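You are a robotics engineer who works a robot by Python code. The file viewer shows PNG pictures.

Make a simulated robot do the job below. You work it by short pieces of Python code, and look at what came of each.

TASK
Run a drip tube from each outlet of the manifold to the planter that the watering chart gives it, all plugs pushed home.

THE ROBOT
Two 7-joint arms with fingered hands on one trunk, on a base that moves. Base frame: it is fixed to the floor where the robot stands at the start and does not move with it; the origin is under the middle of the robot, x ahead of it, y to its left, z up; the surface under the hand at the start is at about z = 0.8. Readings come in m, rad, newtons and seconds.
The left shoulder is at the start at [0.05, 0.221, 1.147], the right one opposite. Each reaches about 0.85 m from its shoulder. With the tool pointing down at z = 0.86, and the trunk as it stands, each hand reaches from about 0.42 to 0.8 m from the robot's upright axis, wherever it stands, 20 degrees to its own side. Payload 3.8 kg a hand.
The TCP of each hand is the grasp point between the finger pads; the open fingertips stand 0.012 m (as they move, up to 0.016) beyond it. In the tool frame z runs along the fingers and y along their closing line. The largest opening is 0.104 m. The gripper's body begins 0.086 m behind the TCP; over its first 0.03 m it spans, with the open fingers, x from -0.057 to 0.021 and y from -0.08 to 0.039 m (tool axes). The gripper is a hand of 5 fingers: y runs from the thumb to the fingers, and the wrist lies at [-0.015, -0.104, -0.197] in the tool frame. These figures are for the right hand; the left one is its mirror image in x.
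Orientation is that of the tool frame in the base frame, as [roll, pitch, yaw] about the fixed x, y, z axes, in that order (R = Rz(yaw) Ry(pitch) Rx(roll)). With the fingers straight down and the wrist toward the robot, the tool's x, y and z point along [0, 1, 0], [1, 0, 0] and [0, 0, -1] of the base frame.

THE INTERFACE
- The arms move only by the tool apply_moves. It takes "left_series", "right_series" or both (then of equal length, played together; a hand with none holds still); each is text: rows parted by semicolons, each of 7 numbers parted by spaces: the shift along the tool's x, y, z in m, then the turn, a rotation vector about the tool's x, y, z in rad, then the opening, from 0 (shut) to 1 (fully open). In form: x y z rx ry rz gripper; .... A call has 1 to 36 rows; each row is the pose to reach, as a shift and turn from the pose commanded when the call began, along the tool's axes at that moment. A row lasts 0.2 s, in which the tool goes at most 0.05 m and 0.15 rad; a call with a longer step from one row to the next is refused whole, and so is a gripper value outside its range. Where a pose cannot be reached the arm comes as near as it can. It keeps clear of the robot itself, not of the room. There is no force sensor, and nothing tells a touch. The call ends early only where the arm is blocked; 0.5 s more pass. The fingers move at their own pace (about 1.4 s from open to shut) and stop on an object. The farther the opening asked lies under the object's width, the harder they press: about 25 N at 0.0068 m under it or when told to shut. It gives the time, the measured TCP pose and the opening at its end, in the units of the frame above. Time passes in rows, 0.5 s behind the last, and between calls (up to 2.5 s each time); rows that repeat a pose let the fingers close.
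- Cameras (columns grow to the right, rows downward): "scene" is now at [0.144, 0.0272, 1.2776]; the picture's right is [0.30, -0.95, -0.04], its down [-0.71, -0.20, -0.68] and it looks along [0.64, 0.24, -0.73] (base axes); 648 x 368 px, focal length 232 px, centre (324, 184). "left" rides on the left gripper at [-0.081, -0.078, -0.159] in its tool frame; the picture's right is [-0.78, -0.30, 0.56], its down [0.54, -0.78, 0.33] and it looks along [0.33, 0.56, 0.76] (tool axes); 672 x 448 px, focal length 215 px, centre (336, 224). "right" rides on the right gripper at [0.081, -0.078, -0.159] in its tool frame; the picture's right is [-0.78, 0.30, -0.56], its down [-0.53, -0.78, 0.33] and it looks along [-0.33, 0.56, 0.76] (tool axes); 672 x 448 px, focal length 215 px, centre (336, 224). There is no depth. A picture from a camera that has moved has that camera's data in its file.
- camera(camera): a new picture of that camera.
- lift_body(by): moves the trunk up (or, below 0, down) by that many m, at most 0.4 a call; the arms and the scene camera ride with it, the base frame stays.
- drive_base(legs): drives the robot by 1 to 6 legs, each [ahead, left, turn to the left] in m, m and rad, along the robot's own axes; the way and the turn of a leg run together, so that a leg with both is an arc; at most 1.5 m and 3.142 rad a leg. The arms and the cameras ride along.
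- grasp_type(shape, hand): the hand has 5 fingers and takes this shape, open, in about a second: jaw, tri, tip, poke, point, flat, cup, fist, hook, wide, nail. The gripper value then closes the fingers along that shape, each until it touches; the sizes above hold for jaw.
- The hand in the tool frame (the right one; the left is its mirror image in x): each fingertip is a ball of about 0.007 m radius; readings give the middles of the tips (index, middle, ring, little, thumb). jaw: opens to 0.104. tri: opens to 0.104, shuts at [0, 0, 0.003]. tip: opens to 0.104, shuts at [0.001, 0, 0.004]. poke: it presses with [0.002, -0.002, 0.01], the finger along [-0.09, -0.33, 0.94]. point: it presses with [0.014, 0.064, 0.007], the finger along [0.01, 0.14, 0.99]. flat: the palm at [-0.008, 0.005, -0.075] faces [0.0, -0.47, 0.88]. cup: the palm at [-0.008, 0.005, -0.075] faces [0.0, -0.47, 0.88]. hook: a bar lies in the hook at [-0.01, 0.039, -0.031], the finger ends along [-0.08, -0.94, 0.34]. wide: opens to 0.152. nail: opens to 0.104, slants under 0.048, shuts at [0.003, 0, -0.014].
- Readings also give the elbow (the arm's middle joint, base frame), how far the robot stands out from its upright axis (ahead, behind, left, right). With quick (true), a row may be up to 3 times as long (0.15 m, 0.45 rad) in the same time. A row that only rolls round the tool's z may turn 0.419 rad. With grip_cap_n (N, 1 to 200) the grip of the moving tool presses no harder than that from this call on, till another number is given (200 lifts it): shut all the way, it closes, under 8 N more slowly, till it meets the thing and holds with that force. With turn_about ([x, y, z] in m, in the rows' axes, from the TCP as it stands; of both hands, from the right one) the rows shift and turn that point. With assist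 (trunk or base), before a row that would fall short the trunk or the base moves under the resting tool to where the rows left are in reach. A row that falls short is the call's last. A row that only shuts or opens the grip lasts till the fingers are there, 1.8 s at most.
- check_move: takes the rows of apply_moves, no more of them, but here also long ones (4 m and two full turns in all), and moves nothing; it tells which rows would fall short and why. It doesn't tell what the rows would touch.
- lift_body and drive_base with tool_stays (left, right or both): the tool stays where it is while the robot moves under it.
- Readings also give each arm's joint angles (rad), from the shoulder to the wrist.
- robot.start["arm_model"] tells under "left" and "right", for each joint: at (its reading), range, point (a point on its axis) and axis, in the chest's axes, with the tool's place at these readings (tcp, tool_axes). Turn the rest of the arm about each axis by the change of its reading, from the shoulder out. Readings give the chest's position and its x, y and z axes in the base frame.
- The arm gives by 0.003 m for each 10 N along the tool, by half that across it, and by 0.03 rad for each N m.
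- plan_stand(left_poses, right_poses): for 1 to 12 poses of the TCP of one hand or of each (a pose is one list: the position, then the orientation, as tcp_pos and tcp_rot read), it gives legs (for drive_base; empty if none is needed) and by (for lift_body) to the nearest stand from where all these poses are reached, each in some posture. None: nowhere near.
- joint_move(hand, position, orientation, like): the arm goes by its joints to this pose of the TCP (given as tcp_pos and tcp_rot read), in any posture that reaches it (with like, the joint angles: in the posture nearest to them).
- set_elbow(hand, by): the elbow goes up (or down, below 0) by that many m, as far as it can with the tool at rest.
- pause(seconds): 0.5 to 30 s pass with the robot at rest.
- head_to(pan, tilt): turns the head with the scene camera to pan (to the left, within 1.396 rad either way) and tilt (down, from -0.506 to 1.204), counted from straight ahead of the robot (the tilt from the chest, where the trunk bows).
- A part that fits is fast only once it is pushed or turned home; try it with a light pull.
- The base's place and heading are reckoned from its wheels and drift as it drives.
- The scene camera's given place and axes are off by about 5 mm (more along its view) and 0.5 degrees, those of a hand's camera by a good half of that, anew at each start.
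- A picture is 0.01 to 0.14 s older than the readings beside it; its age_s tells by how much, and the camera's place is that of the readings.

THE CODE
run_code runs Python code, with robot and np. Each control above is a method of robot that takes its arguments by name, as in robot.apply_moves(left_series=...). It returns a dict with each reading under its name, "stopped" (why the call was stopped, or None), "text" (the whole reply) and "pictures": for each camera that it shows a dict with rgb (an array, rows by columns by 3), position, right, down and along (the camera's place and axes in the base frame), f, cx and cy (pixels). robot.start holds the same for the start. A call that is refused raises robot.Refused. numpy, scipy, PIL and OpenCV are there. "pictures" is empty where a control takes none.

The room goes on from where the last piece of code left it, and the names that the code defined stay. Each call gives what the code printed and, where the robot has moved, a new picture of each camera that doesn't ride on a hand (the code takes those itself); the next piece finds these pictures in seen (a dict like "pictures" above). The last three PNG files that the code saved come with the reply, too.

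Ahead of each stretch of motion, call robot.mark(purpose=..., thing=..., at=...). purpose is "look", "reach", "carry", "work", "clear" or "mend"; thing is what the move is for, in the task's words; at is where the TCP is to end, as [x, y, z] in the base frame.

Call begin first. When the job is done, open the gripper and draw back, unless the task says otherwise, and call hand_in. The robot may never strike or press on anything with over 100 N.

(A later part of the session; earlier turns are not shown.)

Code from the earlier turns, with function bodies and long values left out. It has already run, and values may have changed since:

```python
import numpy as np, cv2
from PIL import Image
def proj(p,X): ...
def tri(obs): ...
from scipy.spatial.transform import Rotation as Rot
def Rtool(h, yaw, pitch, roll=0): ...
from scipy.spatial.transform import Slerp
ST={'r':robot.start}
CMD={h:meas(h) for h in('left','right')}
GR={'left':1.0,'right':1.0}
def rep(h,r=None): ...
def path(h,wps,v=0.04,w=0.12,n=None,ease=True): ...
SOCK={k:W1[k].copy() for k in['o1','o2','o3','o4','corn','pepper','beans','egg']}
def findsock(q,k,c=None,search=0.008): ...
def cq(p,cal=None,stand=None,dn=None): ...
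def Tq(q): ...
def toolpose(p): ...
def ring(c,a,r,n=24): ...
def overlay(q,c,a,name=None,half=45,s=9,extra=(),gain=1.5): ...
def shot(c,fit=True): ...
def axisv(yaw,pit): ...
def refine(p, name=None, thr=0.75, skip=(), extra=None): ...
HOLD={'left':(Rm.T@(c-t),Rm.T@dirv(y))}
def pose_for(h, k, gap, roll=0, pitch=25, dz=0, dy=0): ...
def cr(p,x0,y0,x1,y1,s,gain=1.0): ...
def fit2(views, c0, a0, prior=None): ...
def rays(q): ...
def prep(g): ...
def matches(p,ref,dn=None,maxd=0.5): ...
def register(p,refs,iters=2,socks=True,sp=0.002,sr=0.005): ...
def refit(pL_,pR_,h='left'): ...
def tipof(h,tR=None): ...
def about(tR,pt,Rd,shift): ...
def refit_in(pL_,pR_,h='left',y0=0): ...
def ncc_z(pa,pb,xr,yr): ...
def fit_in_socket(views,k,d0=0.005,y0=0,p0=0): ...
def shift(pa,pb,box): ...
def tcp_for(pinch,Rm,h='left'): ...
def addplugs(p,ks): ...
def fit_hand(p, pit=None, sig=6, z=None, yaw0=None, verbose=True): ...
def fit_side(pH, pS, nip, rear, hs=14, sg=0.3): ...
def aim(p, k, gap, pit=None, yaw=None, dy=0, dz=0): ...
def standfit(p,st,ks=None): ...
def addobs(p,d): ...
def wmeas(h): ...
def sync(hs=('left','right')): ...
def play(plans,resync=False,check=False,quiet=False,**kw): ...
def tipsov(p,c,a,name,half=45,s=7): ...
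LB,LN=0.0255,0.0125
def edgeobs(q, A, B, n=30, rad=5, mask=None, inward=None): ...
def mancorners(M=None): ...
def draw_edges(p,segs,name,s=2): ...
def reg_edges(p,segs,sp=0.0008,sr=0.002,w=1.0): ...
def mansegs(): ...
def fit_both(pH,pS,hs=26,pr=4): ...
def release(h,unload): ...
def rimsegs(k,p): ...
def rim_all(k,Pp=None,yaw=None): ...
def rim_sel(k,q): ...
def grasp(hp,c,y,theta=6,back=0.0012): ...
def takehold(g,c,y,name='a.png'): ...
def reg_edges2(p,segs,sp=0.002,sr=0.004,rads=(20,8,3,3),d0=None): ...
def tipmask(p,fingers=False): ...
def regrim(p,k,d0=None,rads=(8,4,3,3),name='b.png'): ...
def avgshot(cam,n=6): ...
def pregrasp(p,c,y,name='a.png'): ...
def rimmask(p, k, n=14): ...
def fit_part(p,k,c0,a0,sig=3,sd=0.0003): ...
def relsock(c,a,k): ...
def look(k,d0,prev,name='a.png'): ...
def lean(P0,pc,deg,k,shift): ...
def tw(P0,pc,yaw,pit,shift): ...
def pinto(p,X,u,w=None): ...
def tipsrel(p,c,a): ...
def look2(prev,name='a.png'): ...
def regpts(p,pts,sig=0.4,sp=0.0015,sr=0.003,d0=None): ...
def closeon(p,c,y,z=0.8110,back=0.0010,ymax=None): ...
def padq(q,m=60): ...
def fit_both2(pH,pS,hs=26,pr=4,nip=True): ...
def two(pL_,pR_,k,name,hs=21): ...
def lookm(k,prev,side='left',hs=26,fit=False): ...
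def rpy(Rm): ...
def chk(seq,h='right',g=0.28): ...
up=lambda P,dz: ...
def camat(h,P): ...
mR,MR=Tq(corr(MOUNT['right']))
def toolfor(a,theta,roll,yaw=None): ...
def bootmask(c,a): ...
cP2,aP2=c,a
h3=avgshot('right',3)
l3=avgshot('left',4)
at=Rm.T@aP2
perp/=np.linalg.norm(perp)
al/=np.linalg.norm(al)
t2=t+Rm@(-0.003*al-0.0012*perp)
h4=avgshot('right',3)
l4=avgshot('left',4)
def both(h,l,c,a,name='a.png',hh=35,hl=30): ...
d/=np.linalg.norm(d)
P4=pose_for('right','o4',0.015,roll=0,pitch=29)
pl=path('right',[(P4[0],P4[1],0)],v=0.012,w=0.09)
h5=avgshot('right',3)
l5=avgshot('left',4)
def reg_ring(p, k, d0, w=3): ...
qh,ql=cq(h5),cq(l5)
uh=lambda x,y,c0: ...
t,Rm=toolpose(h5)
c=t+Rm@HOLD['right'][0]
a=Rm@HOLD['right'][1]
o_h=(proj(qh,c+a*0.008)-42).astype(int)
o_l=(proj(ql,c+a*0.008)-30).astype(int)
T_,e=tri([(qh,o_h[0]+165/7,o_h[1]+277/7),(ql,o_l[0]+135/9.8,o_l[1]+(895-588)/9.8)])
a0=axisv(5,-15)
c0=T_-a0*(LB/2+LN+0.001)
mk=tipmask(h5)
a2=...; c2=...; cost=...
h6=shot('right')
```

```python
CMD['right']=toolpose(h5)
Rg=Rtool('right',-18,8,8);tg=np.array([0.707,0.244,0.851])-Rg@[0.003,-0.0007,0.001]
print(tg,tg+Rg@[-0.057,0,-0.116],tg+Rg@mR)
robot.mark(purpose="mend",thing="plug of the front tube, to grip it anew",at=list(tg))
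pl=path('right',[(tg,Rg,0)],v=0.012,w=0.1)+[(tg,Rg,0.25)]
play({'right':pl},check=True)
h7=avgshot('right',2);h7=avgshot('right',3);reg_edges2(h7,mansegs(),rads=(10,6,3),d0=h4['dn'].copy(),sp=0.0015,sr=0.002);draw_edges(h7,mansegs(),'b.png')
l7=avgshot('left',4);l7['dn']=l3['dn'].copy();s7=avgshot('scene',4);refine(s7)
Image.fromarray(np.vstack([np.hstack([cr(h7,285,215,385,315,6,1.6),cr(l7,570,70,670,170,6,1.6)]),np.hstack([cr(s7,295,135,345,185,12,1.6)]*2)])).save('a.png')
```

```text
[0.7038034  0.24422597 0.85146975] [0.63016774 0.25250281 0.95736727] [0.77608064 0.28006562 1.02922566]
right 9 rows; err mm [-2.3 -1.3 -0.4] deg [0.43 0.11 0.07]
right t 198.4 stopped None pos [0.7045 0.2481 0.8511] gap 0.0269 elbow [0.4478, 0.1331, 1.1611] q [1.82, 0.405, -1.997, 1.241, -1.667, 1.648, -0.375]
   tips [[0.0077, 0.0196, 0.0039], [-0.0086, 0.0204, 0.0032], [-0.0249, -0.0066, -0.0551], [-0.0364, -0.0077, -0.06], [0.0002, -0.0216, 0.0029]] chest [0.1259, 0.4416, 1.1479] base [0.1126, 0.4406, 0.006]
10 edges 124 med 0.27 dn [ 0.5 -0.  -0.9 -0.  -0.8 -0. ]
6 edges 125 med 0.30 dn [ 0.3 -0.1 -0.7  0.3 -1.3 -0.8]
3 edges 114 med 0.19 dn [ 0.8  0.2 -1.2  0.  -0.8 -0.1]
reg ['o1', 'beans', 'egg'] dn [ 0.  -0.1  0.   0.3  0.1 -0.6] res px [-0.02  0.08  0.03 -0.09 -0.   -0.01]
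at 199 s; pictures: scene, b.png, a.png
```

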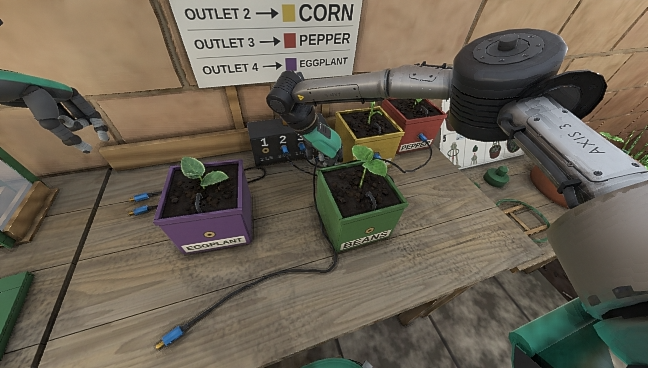

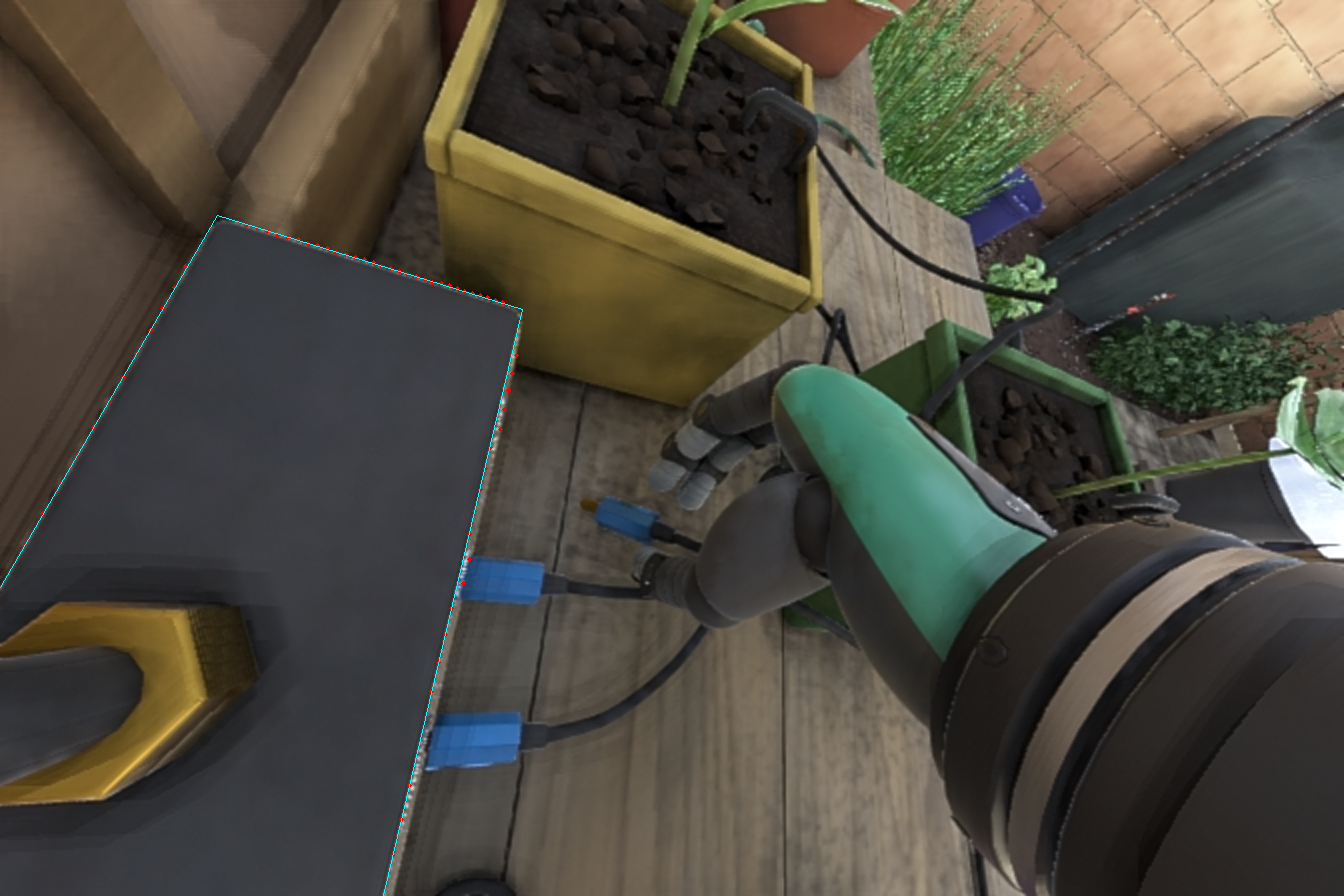

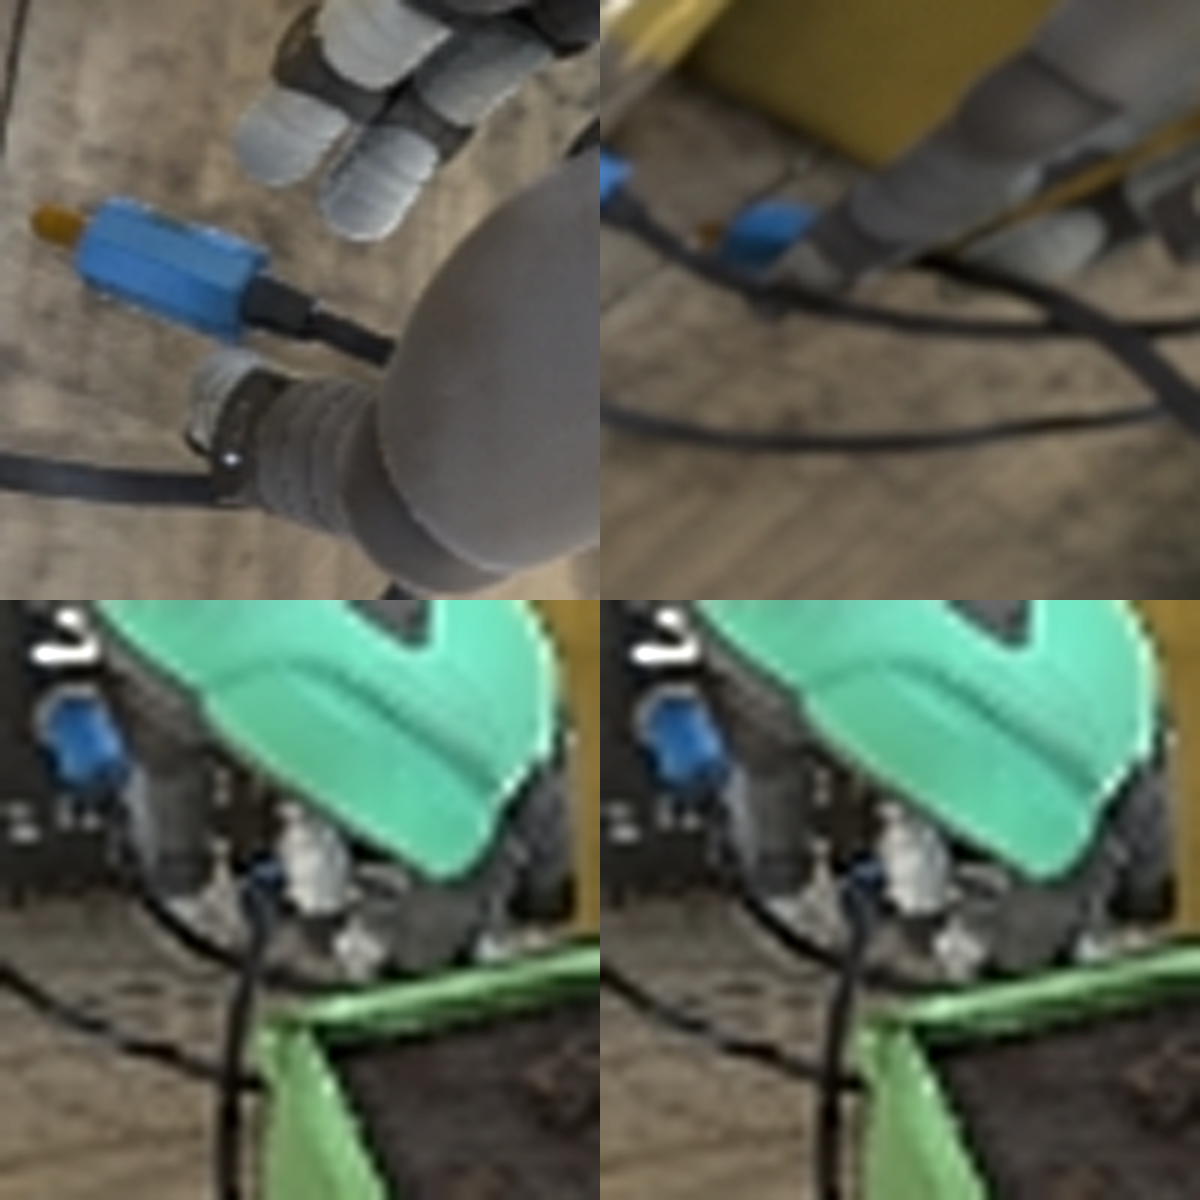

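```python
qh,ql,qs=cq(h7),cq(l7),cq(s7)
T_,e=tri([(qh,285+32/6,215+218/6),(ql,570+(697-600)/6,70+235/6)]);print('tip',T_.round(4),e)
R_,e=tri([(qh,285+252/6,215+297/6),(qs,295+262/12,135+(897-600)/12)]);print('rear',R_.round(4),e,np.linalg.norm(T_-R_))
a=(T_-R_)/np.linalg.norm(T_-R_);c=R_+a*LB/2;print(c,np.degrees(np.arctan2(a[1],a[0])),np.degrees(np.arcsin(a[2])))
mk=tipmask(h7)
for it in range(2):
    bm=bootmask(c,a)
    c,a,cost=fit2([(qh,'right',bm,26,True),(padq(ql),'left',bm+mk[1:5],22,False)],c,a)
    print(c.round(4),'yaw',np.degrees(np.arctan2(a[1],a[0])),'pitch',np.degrees(np.arcsin(a[2])),cost)
cP3,aP3=c,a
Image.fromarray(np.vstack([overlay(qh,c,a,half=25,s=12),overlay(ql,c,a,half=25,s=12),overlay(qs,c,a,half=12,s=25)])).save('a.png')
def facets(p,c,a,name=None):
    q=cq(p);v=q['position']-c;v-=a*(v@a);v/=np.linalg.norm(v);w=np.cross(a,v)
    ss=np.linspace(-0.009,0.009,73);al=np.linspace(-0.007,0.007,15)
    P=np.array([[proj(q,c+a*u+w*s+v*np.sqrt(max(0.0072**2-s*s,0))) for u in al] for s in ss]).astype('f4')-0.5
    im=cv2.remap(p['rgb'].astype('f4'),P[...,0],P[...,1],cv2.INTER_CUBIC).mean(1)
    up=np.array([0,0,1.])-a*a[2];up/=np.linalg.norm(up);lf=np.cross(up,a)
    print('view dir deg left of up %.1f'%np.degrees(np.arctan2(v@lf,v@up)),'w is','left' if w@lf>0 else 'right')
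    out=np.clip(np.repeat(np.repeat(im[None],200,0),12,1)*1.7,0,255).astype('u1')
    for k in range(-8,9):cv2.line(out,(int((k/1000+0.009)/0.00025*12+6),0),(int((k/1000+0.009)/0.00025*12+6),20 if k else 50),(255,255,0),1)
    return out
Image.fromarray(np.vstack([facets(h7,c,a),facets(h3,cP2,aP2)])).save('c.png')
```

```text
tip [0.7366 0.2378 0.8277] [array([-0.1,  0. ]), array([0.1, 0. ])]
rear [0.7079 0.2502 0.8527] [array([-0.3,  1.1]), array([ 0.4, -0.1])] 0.04007717792768714
[0.71700943 0.2462371  0.84477756] -23.362026269529945 -38.649479193286645
[0.717  0.2451 0.8432] yaw -21.047488590816496 pitch -33.00698574577951 20.646132380690716
[0.717  0.2451 0.8432] yaw -21.03571414648601 pitch -32.99939617805775 20.564998201720968
view dir deg left of up 16.4 w is right
view dir deg left of up 16.3 w is right
at 199 s; pictures: a.png, c.png
```

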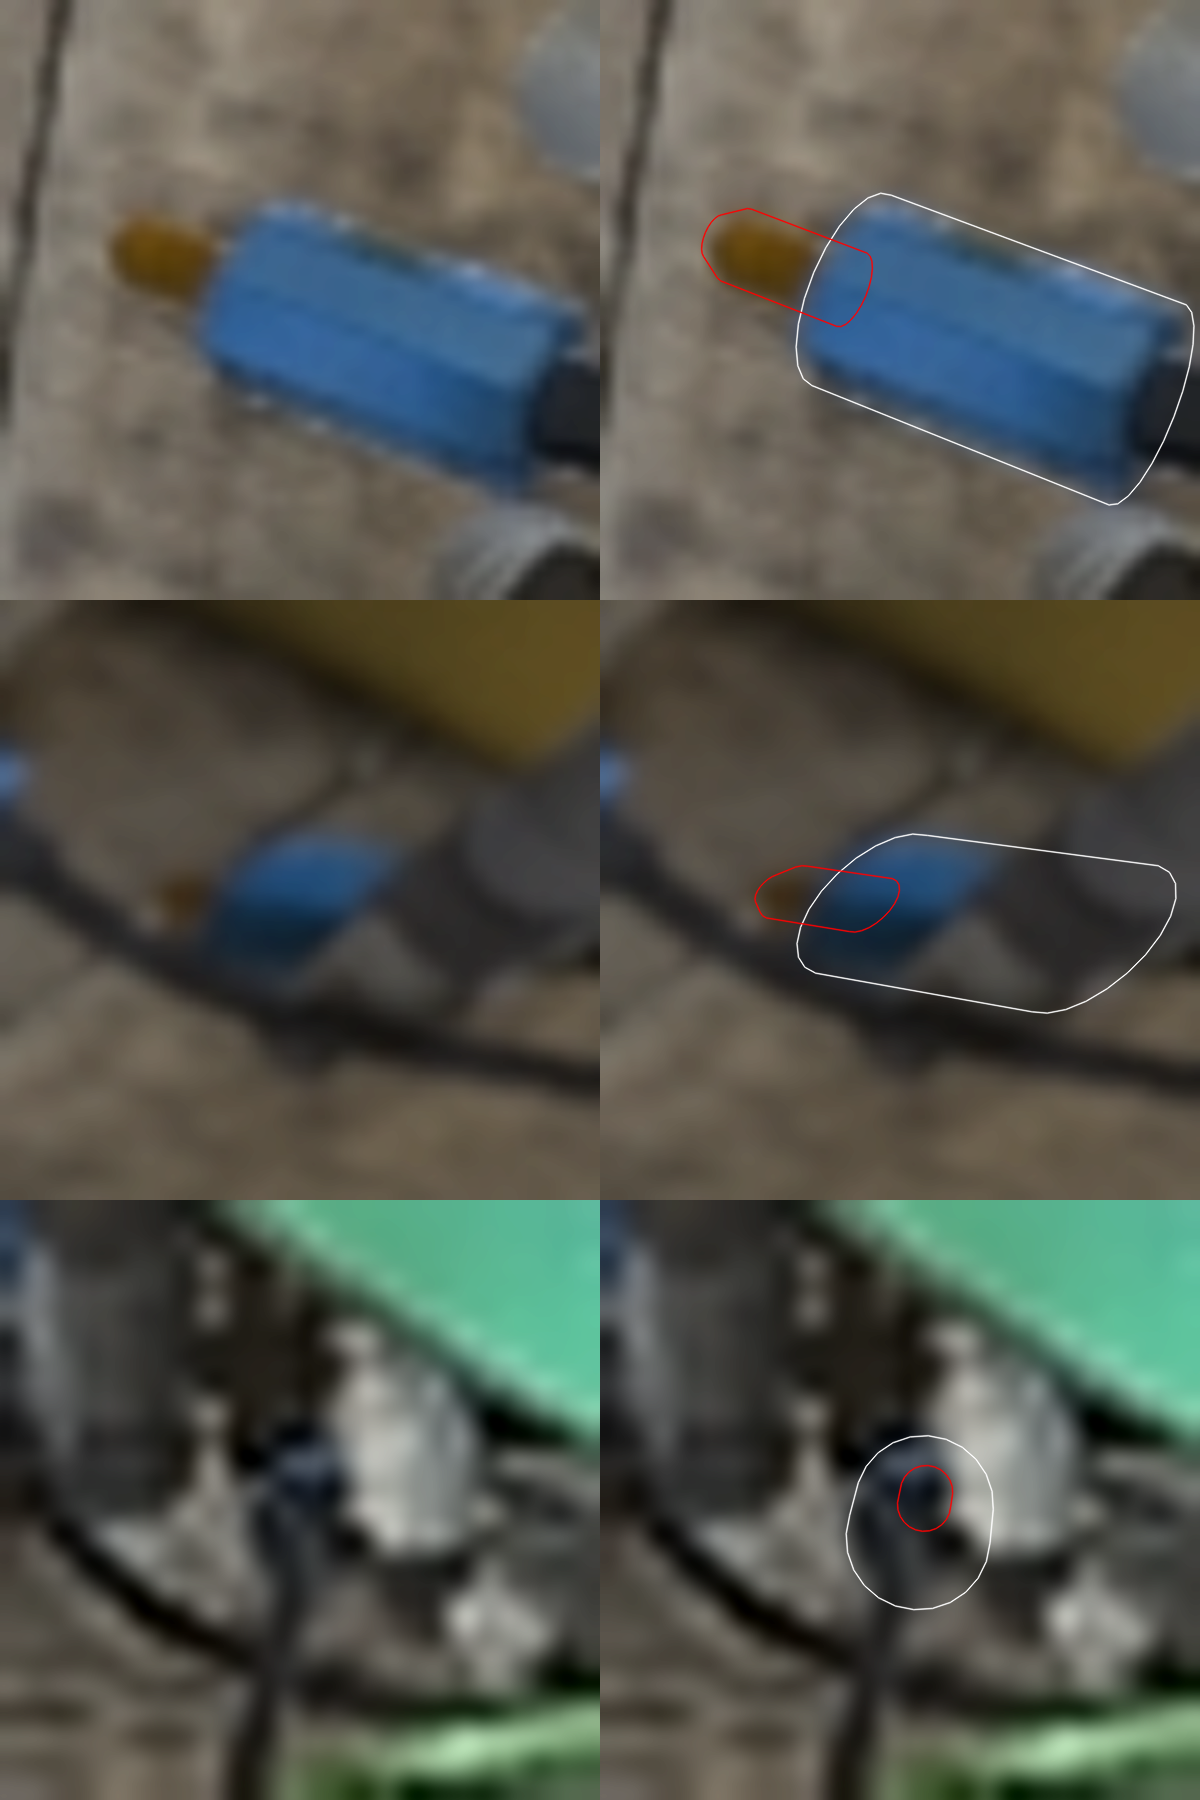

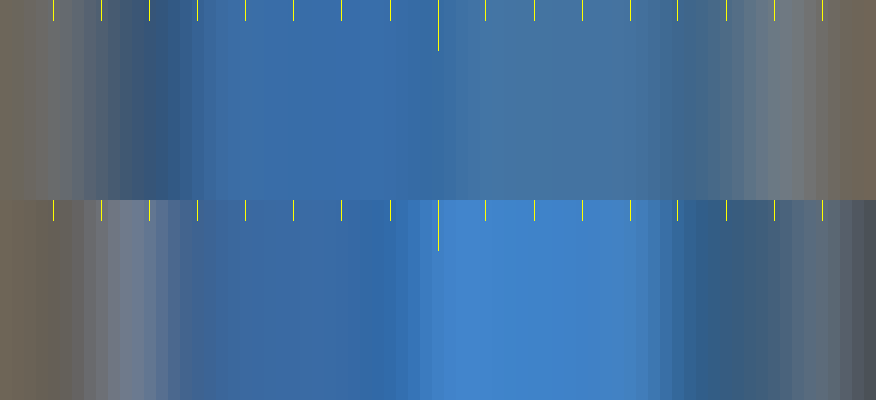

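```python
Rg=toolfor(aP3,30,7);tg=cP3-Rg@[0.001,0.0,0.0025];print(Rg.T@aP3,'cam',tg+Rg@mR,'knuckle',tg+Rg@[0.02,0.048,-0.06])
robot.mark(purpose="mend",thing="hanging plug of the front tube",at=list(tg))
CMD['right']=toolpose(h7);t,Rm=CMD['right']
Rh=Slerp([0,1],Rot.from_matrix([Rm,Rg]))(0.6).as_matrix()
play({'right':path('right',[(t+[0,0.002,0.025],Rm,0.27),(np.array([0.71,0.262,0.905]),Rh,0.35)],v=0.02,w=0.1)},check=True,quiet=True)
r=robot.grasp_type(shape='tip',hand='right');ST['r']=r;GR['right']=1.0;rep('right')
t,Rm=CMD['right']
pl=[(t,Rm,0.26)]+path('right',[(tg-Rg[:,2]*0.03,Rg,0.26),(tg,Rg,0.26)],v=0.014,w=0.1)
pl=[(a_,b_,0.26) for a_,b_,c_ in pl]
play({'right':pl},check=True)
h8=avgshot('right',2);h8=avgshot('right',3);reg_edges2(h8,mansegs(),rads=(8,4,3),d0=h3['dn'].copy(),sp=0.0015,sr=0.002);draw_edges(h8,mansegs(),'b.png')
l8=avgshot('left',4);l8['dn']=l3['dn'].copy()
both(h8,l8,cP3,aP3)
```

```text
[8.66025404e-01 4.34767838e-17 5.00000000e-01] cam [0.82414411 0.26617059 1.00691588] knuckle [0.71463953 0.18660755 0.89928256]
right 5 rows; err mm [-1.3 -1.8 -0.5] deg [ 0.23  0.35 -0.  ]
right t 200.7 stopped None pos [0.7116 0.2649 0.9042] gap 0.0931 elbow [0.4513, 0.1681, 1.1685] q [1.852, 0.29, -1.936, 1.007, -1.548, 1.819, -0.511]
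   tips [[0.0001, 0.0573, 0.0036], [-0.0091, -0.0039, -0.0432], [-0.0258, -0.0064, -0.0554], [-0.0357, -0.0077, -0.062], [-0.0006, -0.0589, 0.0017]] chest [0.1258, 0.4416, 1.1479] base [0.1126, 0.4406, 0.006]
right 8 rows; err mm [-0.9 -1.2  0.1] deg [ 0.25 -0.02  0.21]
right t 204.0 stopped None pos [0.7182 0.2491 0.8458] gap 0.0266 elbow [0.4561, 0.192, 1.1332] q [1.716, 0.199, -1.958, 0.75, -1.553, 1.78, -0.635]
   tips [[0.0014, 0.0194, 0.0043], [-0.0091, -0.0026, -0.0479], [-0.0258, -0.0064, -0.0554], [-0.0357, -0.0077, -0.062], [0.0005, -0.0222, 0.0033]] chest [0.1257, 0.4414, 1.1479] base [0.1126, 0.4406, 0.006]
8 edges 111 med 0.18 dn [ 2.1  0.2  0.1  0.6 -0.8 -0.3]
4 edges 117 med 0.19 dn [ 2.3  0.3  0.1  0.9 -1.6 -0.5]
3 edges 117 med 0.20 dn [ 2.3  0.3  0.1  0.9 -1.6 -0.4]
in tool [ 0.0008 -0.0008  0.003 ] [0.866 0.005 0.499]
at 204 s; pictures: scene, b.png, a.png
```

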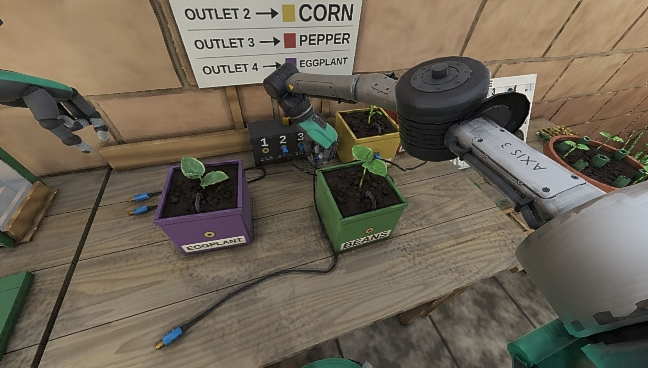

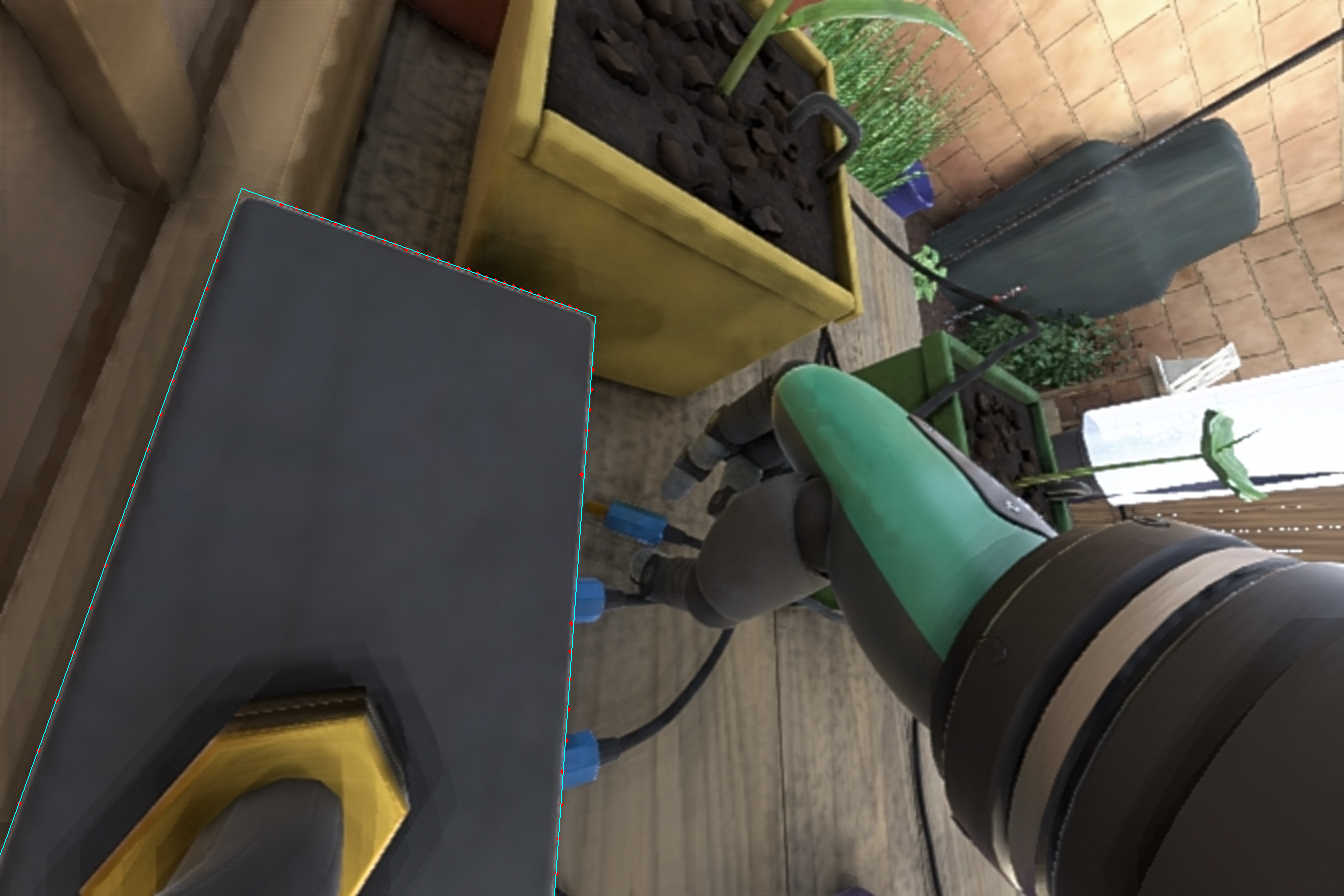

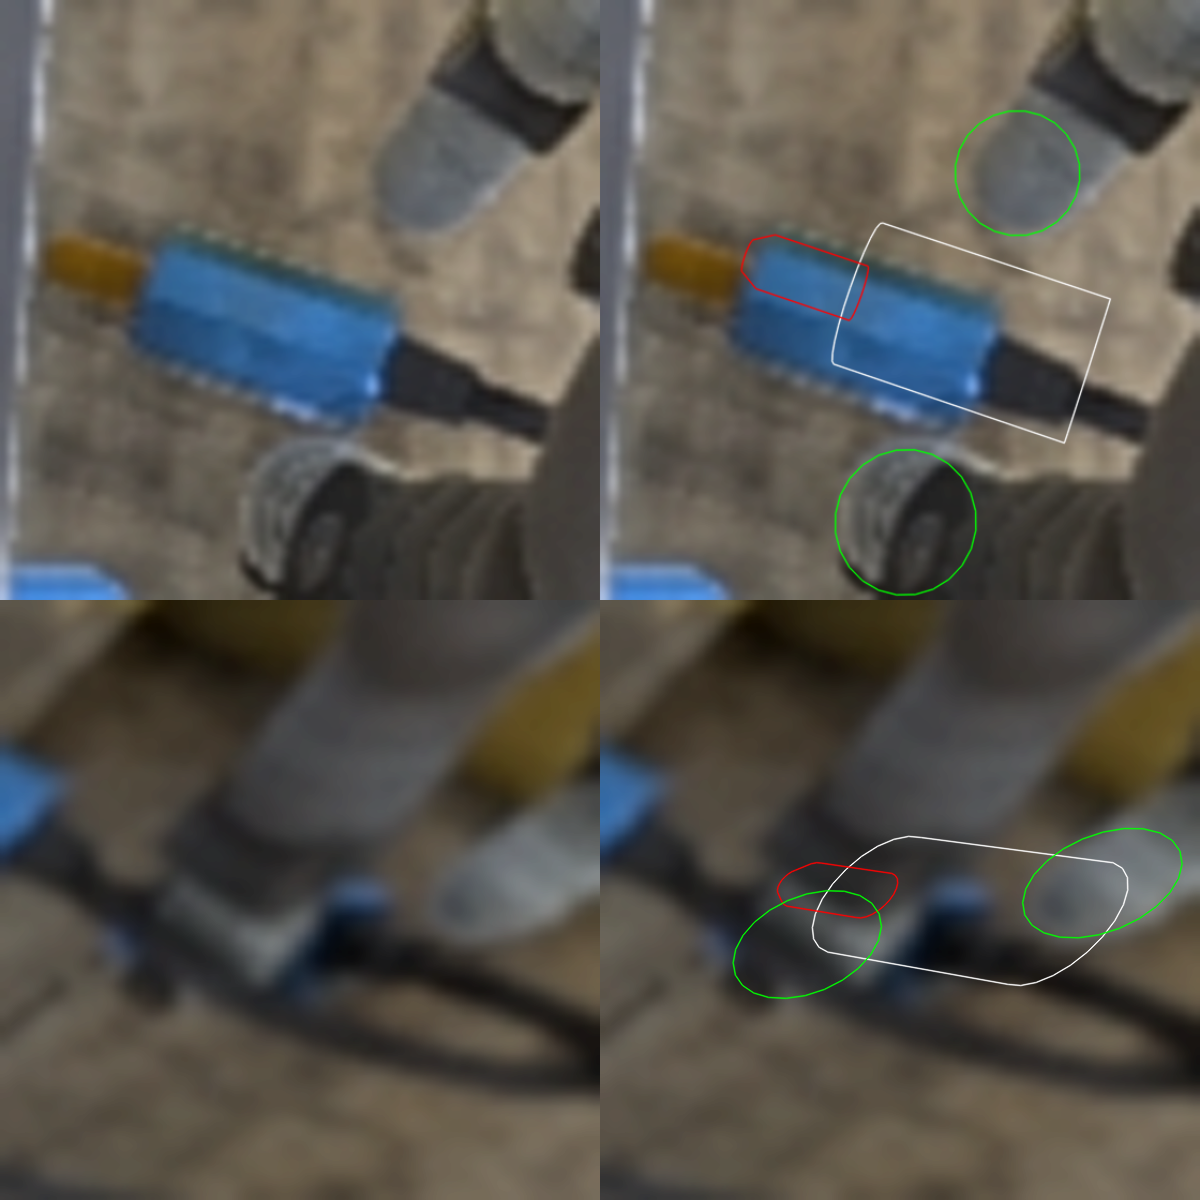

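```python
h8=avgshot('right',3);reg_edges2(h8,mansegs(),rads=(8,4,3),d0=h3['dn'].copy(),sp=0.0015,sr=0.002)
l8=avgshot('left',4);l8['dn']=l3['dn'].copy();s8=avgshot('scene',4);refine(s8)
qh,ql,qs=cq(h8),cq(l8),cq(s8)
o_h=(proj(qh,cP3+aP3*0.008)-35).astype(int);o_l=(proj(ql,cP3+aP3*0.008)-30).astype(int)
R_,e=tri([(qh,o_h[0]+385/8.571,o_h[1]+365/8.571),(ql,o_l[0]+335/10,o_l[1]+335/10)]);print('rear',R_.round(4),e)
a=axisv(-22,-30);c=R_+a*LB/2
mk=tipmask(h8)
for it in range(2):
    bm=bootmask(c,a)
    c,a,cost=fit2([(qh,'right',bm,30,True),(padq(ql),'left',bm+mk[1:5],22,False)],c,a,prior=lambda x:(x[:3]-axisv(x[3],x[4])*LB/2-R_)/0.0005)
    print(c.round(4),'yaw',np.degrees(np.arctan2(a[1],a[0])),'pitch',np.degrees(np.arcsin(a[2])),cost)
cP4,aP4=c,a
Image.fromarray(np.vstack([overlay(qh,c,a,half=30,s=10),overlay(ql,c,a,half=30,s=10),overlay(qs,c,a,half=12,s=25)])).save('a.png')
t,Rm=toolpose(h8);print((Rm.T@(c-t)).round(4),(Rm.T@a).round(3))
```

```text
8 edges 112 med 0.18 dn [ 2.1  0.2  0.1  0.7 -0.9 -0.3]
4 edges 117 med 0.20 dn [ 2.3  0.3  0.1  1.  -1.6 -0.4]
3 edges 117 med 0.20 dn [ 2.3  0.3  0.1  1.  -1.6 -0.4]
reg ['o1', 'beans', 'egg'] dn [ 0.  -0.1  0.1  0.3  0.1 -0.6] res px [-0.03  0.04  0.01 -0.07  0.03  0.01]
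rear [0.7158 0.2489 0.8424] [array([-0.9,  0.5]), array([ 1. , -0.2])]
[0.7247 0.2451 0.8342] yaw -24.894775760057264 pitch -37.46146838187116 102.40325022294506
[0.7247 0.2451 0.8342] yaw -24.84968074600711 pitch -37.455922823990335 98.3096118887061
[ 0.0083 -0.0031  0.0118] [0.826 0.067 0.559]
at 204 s; pictures: a.png
```

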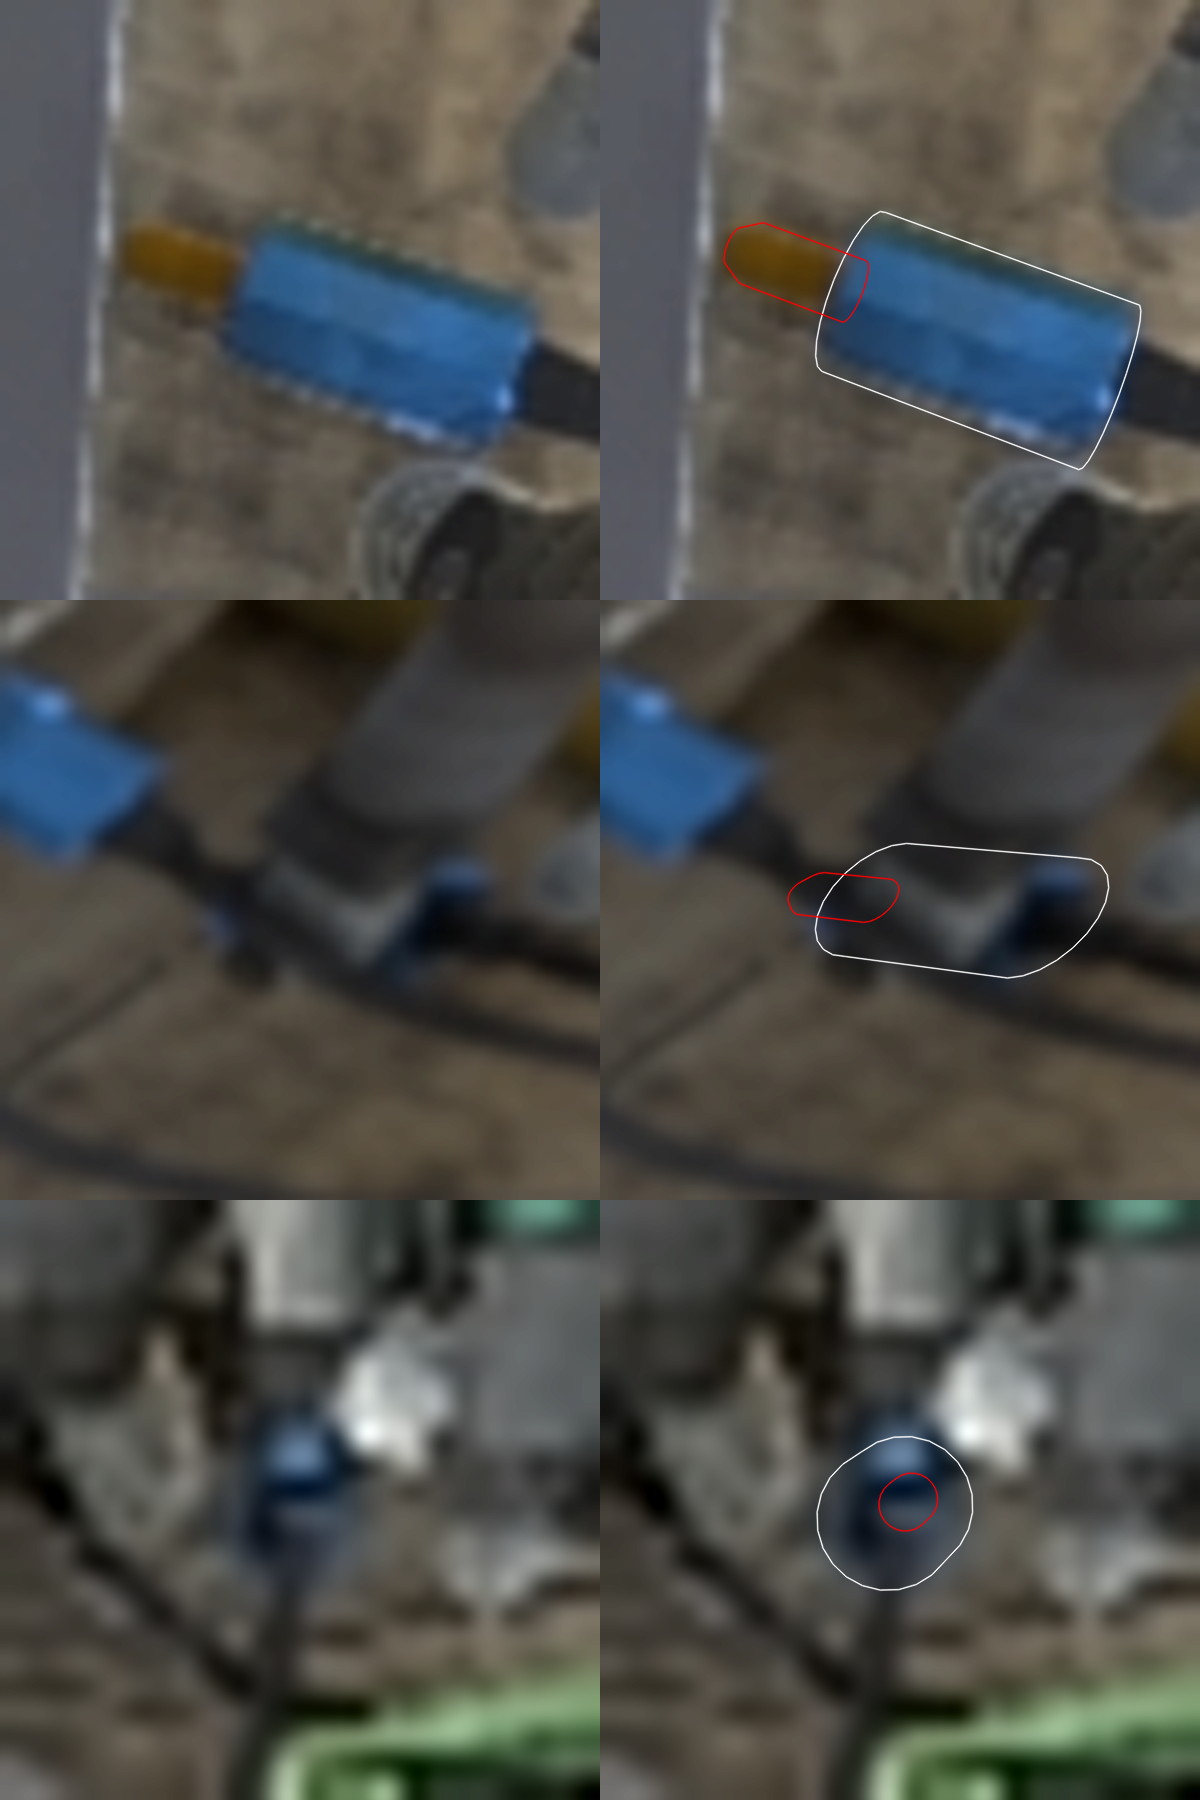

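```python
aP4=axisv(-23,-30);cP4=R_+aP4*LB/2
Rg=toolfor(aP4,31,7);tg=cP4-Rg@[0.001,0.0,0.0025];print('cam',tg+Rg@mR)
CMD['right']=toolpose(h8)
pl=path('right',[(tg,Rg,0.24)],v=0.005,w=0.05)
play({'right':pl},check=True)
h9=avgshot('right',2);h9=avgshot('right',3);reg_edges2(h9,mansegs(),rads=(8,4,3),d0=h8['dn'].copy(),sp=0.0015,sr=0.002)
l9=avgshot('left',4);l9['dn']=l3['dn'].copy();s9=avgshot('scene',4);refine(s9)
def three(h,l,s,c,a,name='a.png'):
    t,Rm=toolpose(h);tp=np.array(h['st']['right_fingertips']);ims=[]
    for p,hf in ((h,30),(l,25),(s,12)):
        q=cq(p);v=q['position']-c;v/=np.linalg.norm(v);ims.append(cv2.resize(overlay(q,c,a,half=hf,s=300//hf,gain=1.6,extra=[(ring(t+Rm@tp[i],v,0.006),(0,255,0)) for i in(0,1,4) if tp[i][2]>-0.02]),(1100,550)))
    Image.fromarray(np.vstack(ims)).save(name);print('in tool',(Rm.T@(c-t)).round(4),(Rm.T@a).round(3))
three(h9,l9,s9,cP4,aP4)
```

```text
cam [0.82318103 0.26652808 1.00579111]
right 5 rows; err mm [-0.3 -0.4  0.9] deg [ 0.35  0.21 -0.12]
right t 205.5 stopped None pos [0.7276 0.2496 0.8394] gap 0.0253 elbow [0.4608, 0.1962, 1.1277] q [1.702, 0.182, -1.967, 0.731, -1.574, 1.747, -0.565]
   tips [[0.0014, 0.0194, 0.0043], [-0.0091, -0.0026, -0.0479], [-0.0258, -0.0064, -0.0554], [-0.0357, -0.0077, -0.062], [-0.001, -0.0197, 0.003]] chest [0.1252, 0.4414, 1.1479] base [0.1126, 0.4406, 0.006]
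8 edges 110 med 0.16 dn [ 1.4  1.3  0.3  0.6 -1.1 -1.4]
4 edges 111 med 0.15 dn [ 1.4  1.3  0.3  0.7 -1.2 -1.4]
3 edges 111 med 0.14 dn [ 1.4  1.3  0.3  0.7 -1.2 -1.4]
reg ['o1', 'beans', 'egg'] dn [ 0.  -0.1  0.   0.3  0.1 -0.6] res px [-0.02  0.08  0.03 -0.09 -0.   -0.01]
in tool [0.0021 0.0003 0.0023] [ 0.859 -0.     0.511]
at 205 s; pictures: scene, a.png
```

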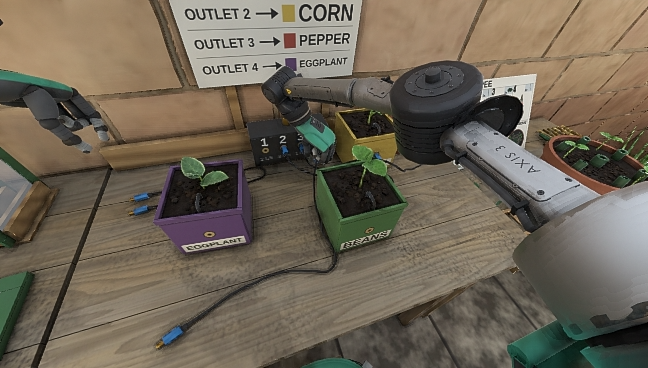

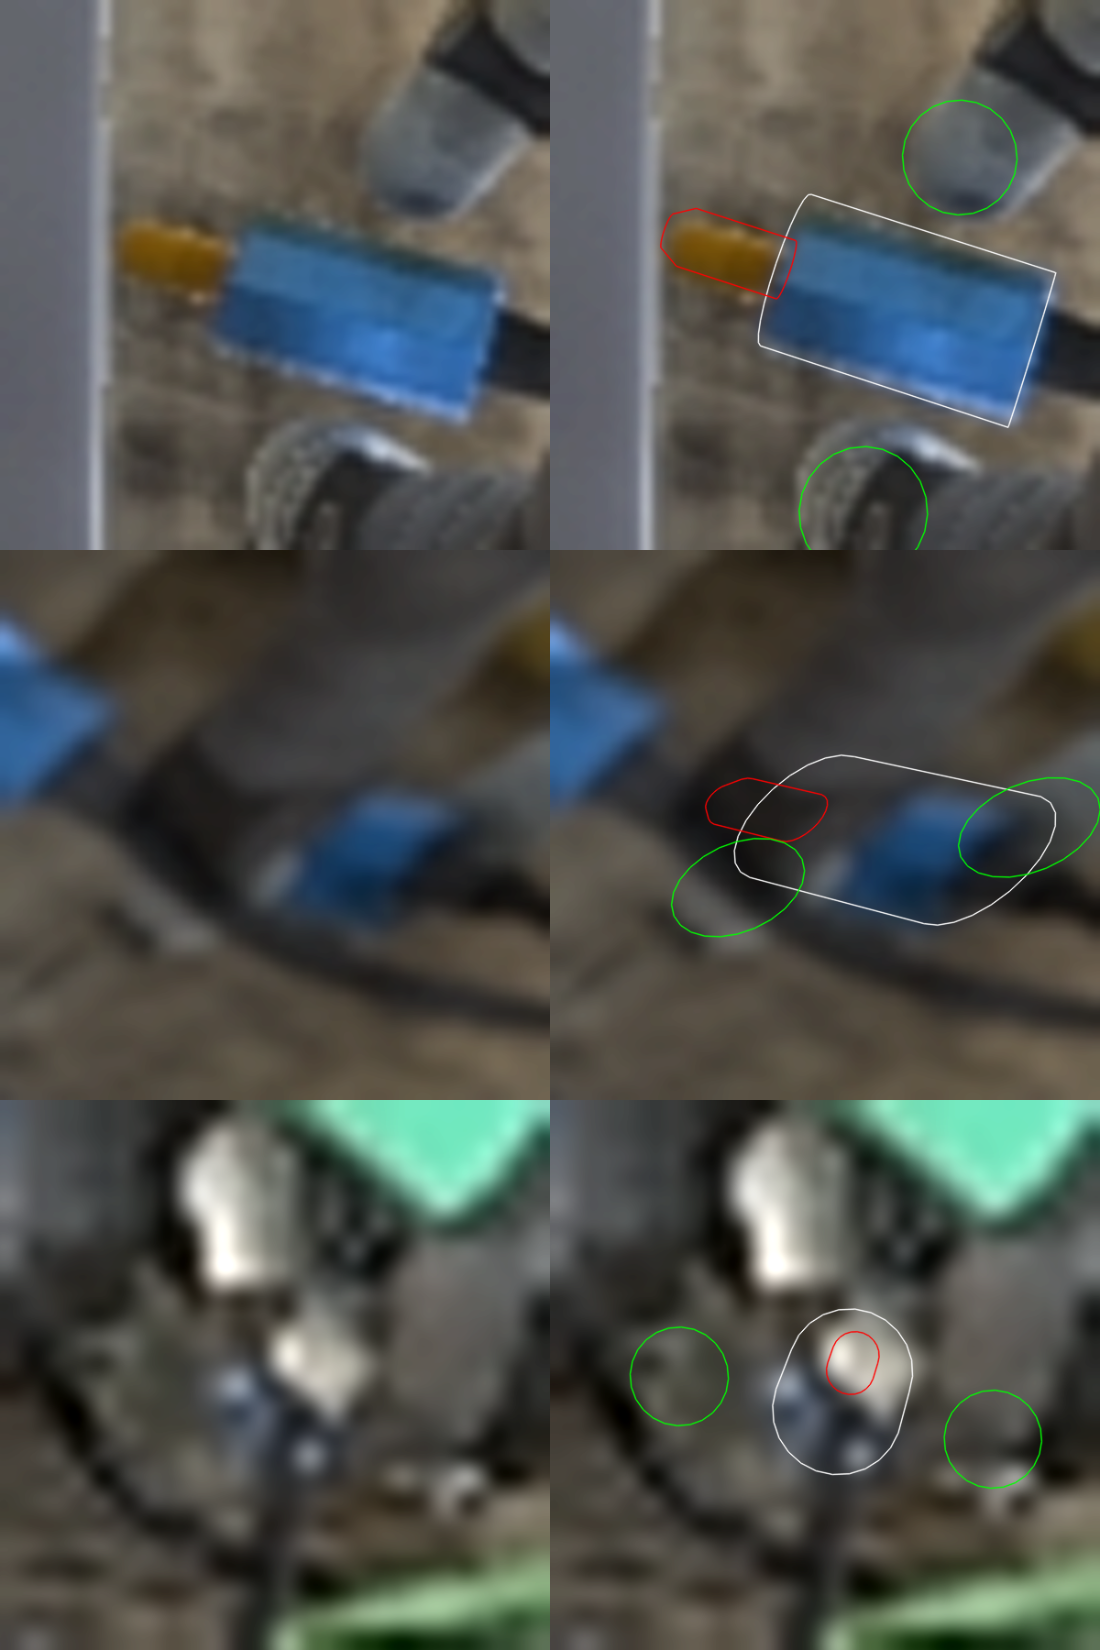

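```python
CMD['right']=toolpose(h9);t,Rm=CMD['right']
play({'right':[(t,Rm,0.0)]},grip_cap_n=200)
h10=shot('right');h10=avgshot('right',2);h10['dn']=h9['dn'].copy()
t,Rm=toolpose(h10);HOLD['right']=(np.array([0.0017,0.001,0.003]),Rm.T@aP4);fit_hand(h10)
l10=avgshot('left',2);l10['dn']=l3['dn'].copy();s10=avgshot('scene',2);s10['dn']=s9['dn'].copy()
three(h10,l10,s10,t+Rm@HOLD['right'][0],Rm@HOLD['right'][1])
```

```text
right 1 rows; err mm [0.3 0.1 0.6] deg [-0.02  0.18 -0.13]
right t 207.0 stopped None pos [0.7274 0.2508 0.8389] gap 0.0089 elbow [0.4582, 0.1969, 1.1257] q [1.698, 0.176, -1.967, 0.724, -1.574, 1.747, -0.567]
   tips [[0.0018, 0.0053, 0.0022], [-0.0093, -0.0029, -0.0525], [-0.0247, -0.007, -0.0612], [-0.0359, -0.0082, -0.0668], [0.0002, -0.0032, 0.0005]] chest [0.1258, 0.4416, 1.1479] base [0.1126, 0.4406, 0.006]
hold [0.019  0.018  0.0026] [0.353 0.904 0.24 ] cost 843.4
in tool [0.019  0.018  0.0026] [0.353 0.904 0.24 ]
at 207 s; pictures: scene, a.png
```

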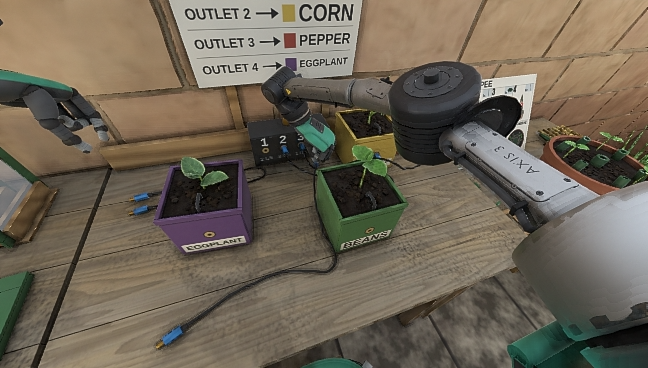

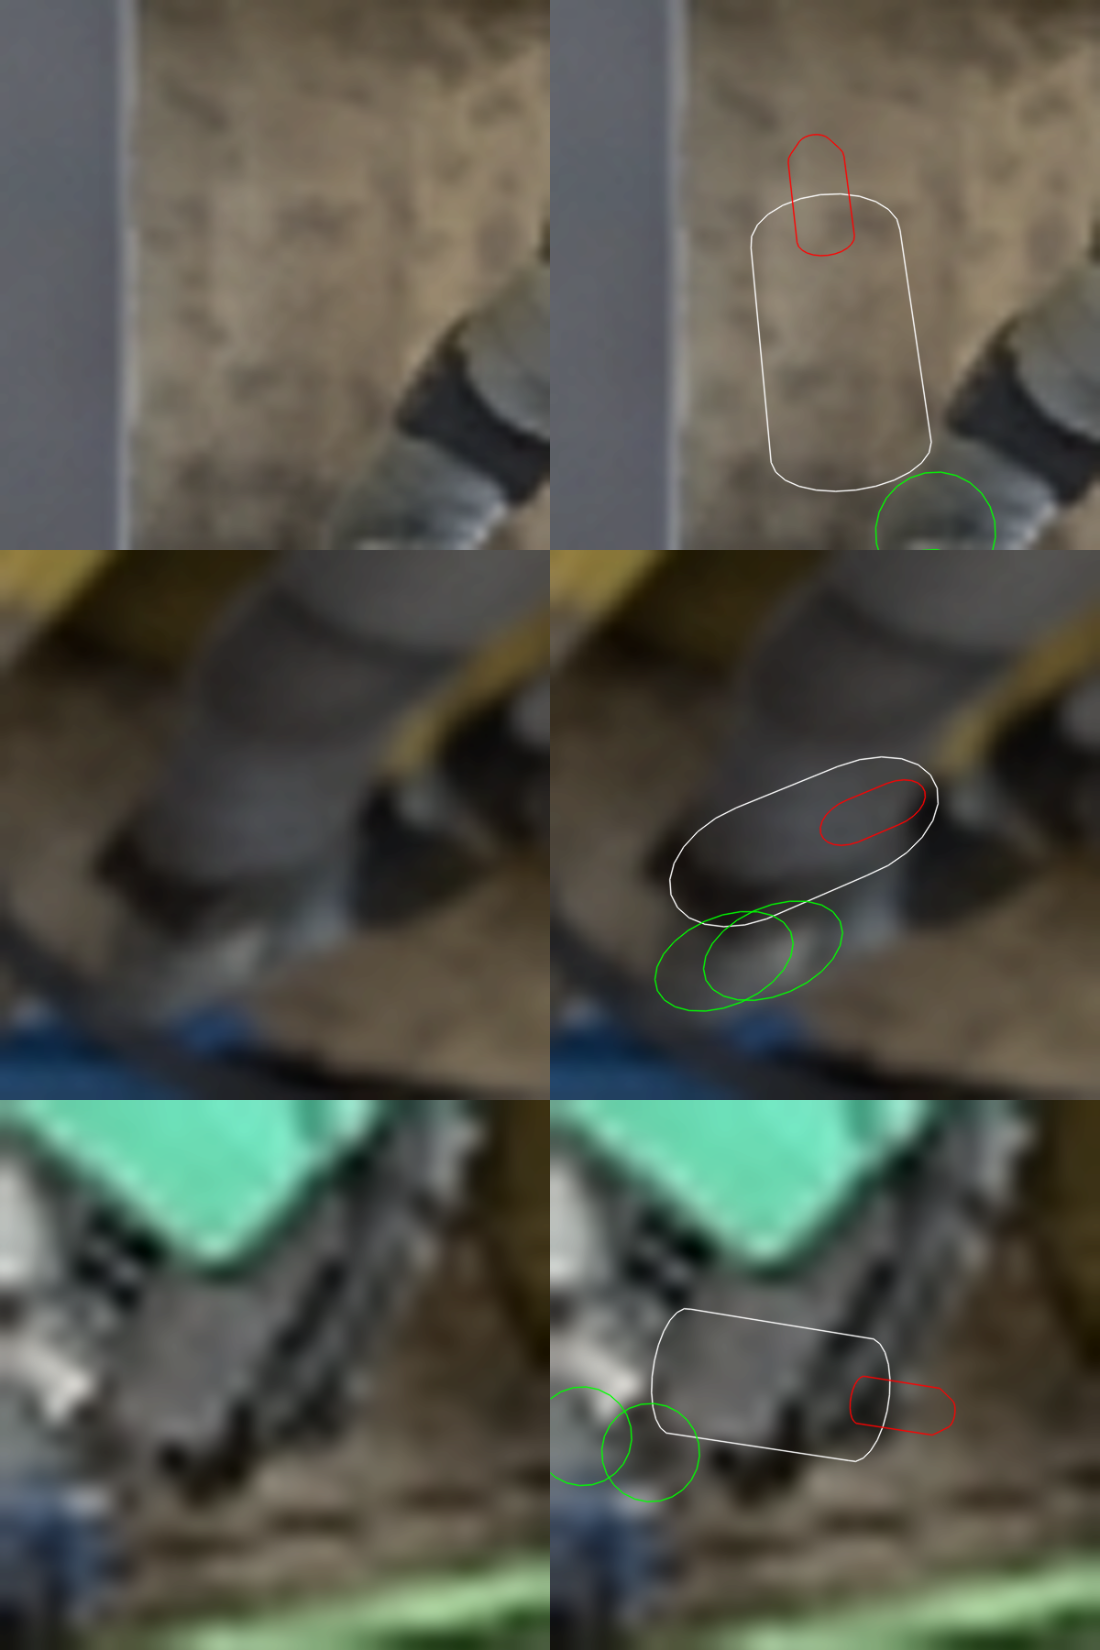

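```python
h10=avgshot('right',3);reg_edges2(h10,mansegs(),rads=(8,4,3),d0=h9['dn'].copy(),sp=0.0015,sr=0.002)
l10=avgshot('left',4);l10['dn']=l3['dn'].copy();s10=avgshot('scene',4);refine(s10)
Image.fromarray(np.vstack([np.hstack([cr(h10,275,215,375,315,6,1.6),cr(l10,565,70,665,170,6,1.6)]),np.hstack([cr(s10,295,135,345,185,12,1.6),cr(s10,270,110,370,210,6,1.6)])])).save('a.png')
```

```text
8 edges 111 med 0.15 dn [ 0.7  1.   0.1  1.2 -1.  -1.4]
4 edges 110 med 0.14 dn [ 0.7  1.   0.   1.  -1.  -1.8]
3 edges 110 med 0.13 dn [ 0.7  1.   0.   1.  -1.  -1.8]
reg ['o1', 'beans', 'egg'] dn [ 0.  -0.1  0.1  0.3  0.1 -0.4] res px [-0.03  0.07  0.02 -0.06  0.01 -0.02]
at 207 s; pictures: a.png
```

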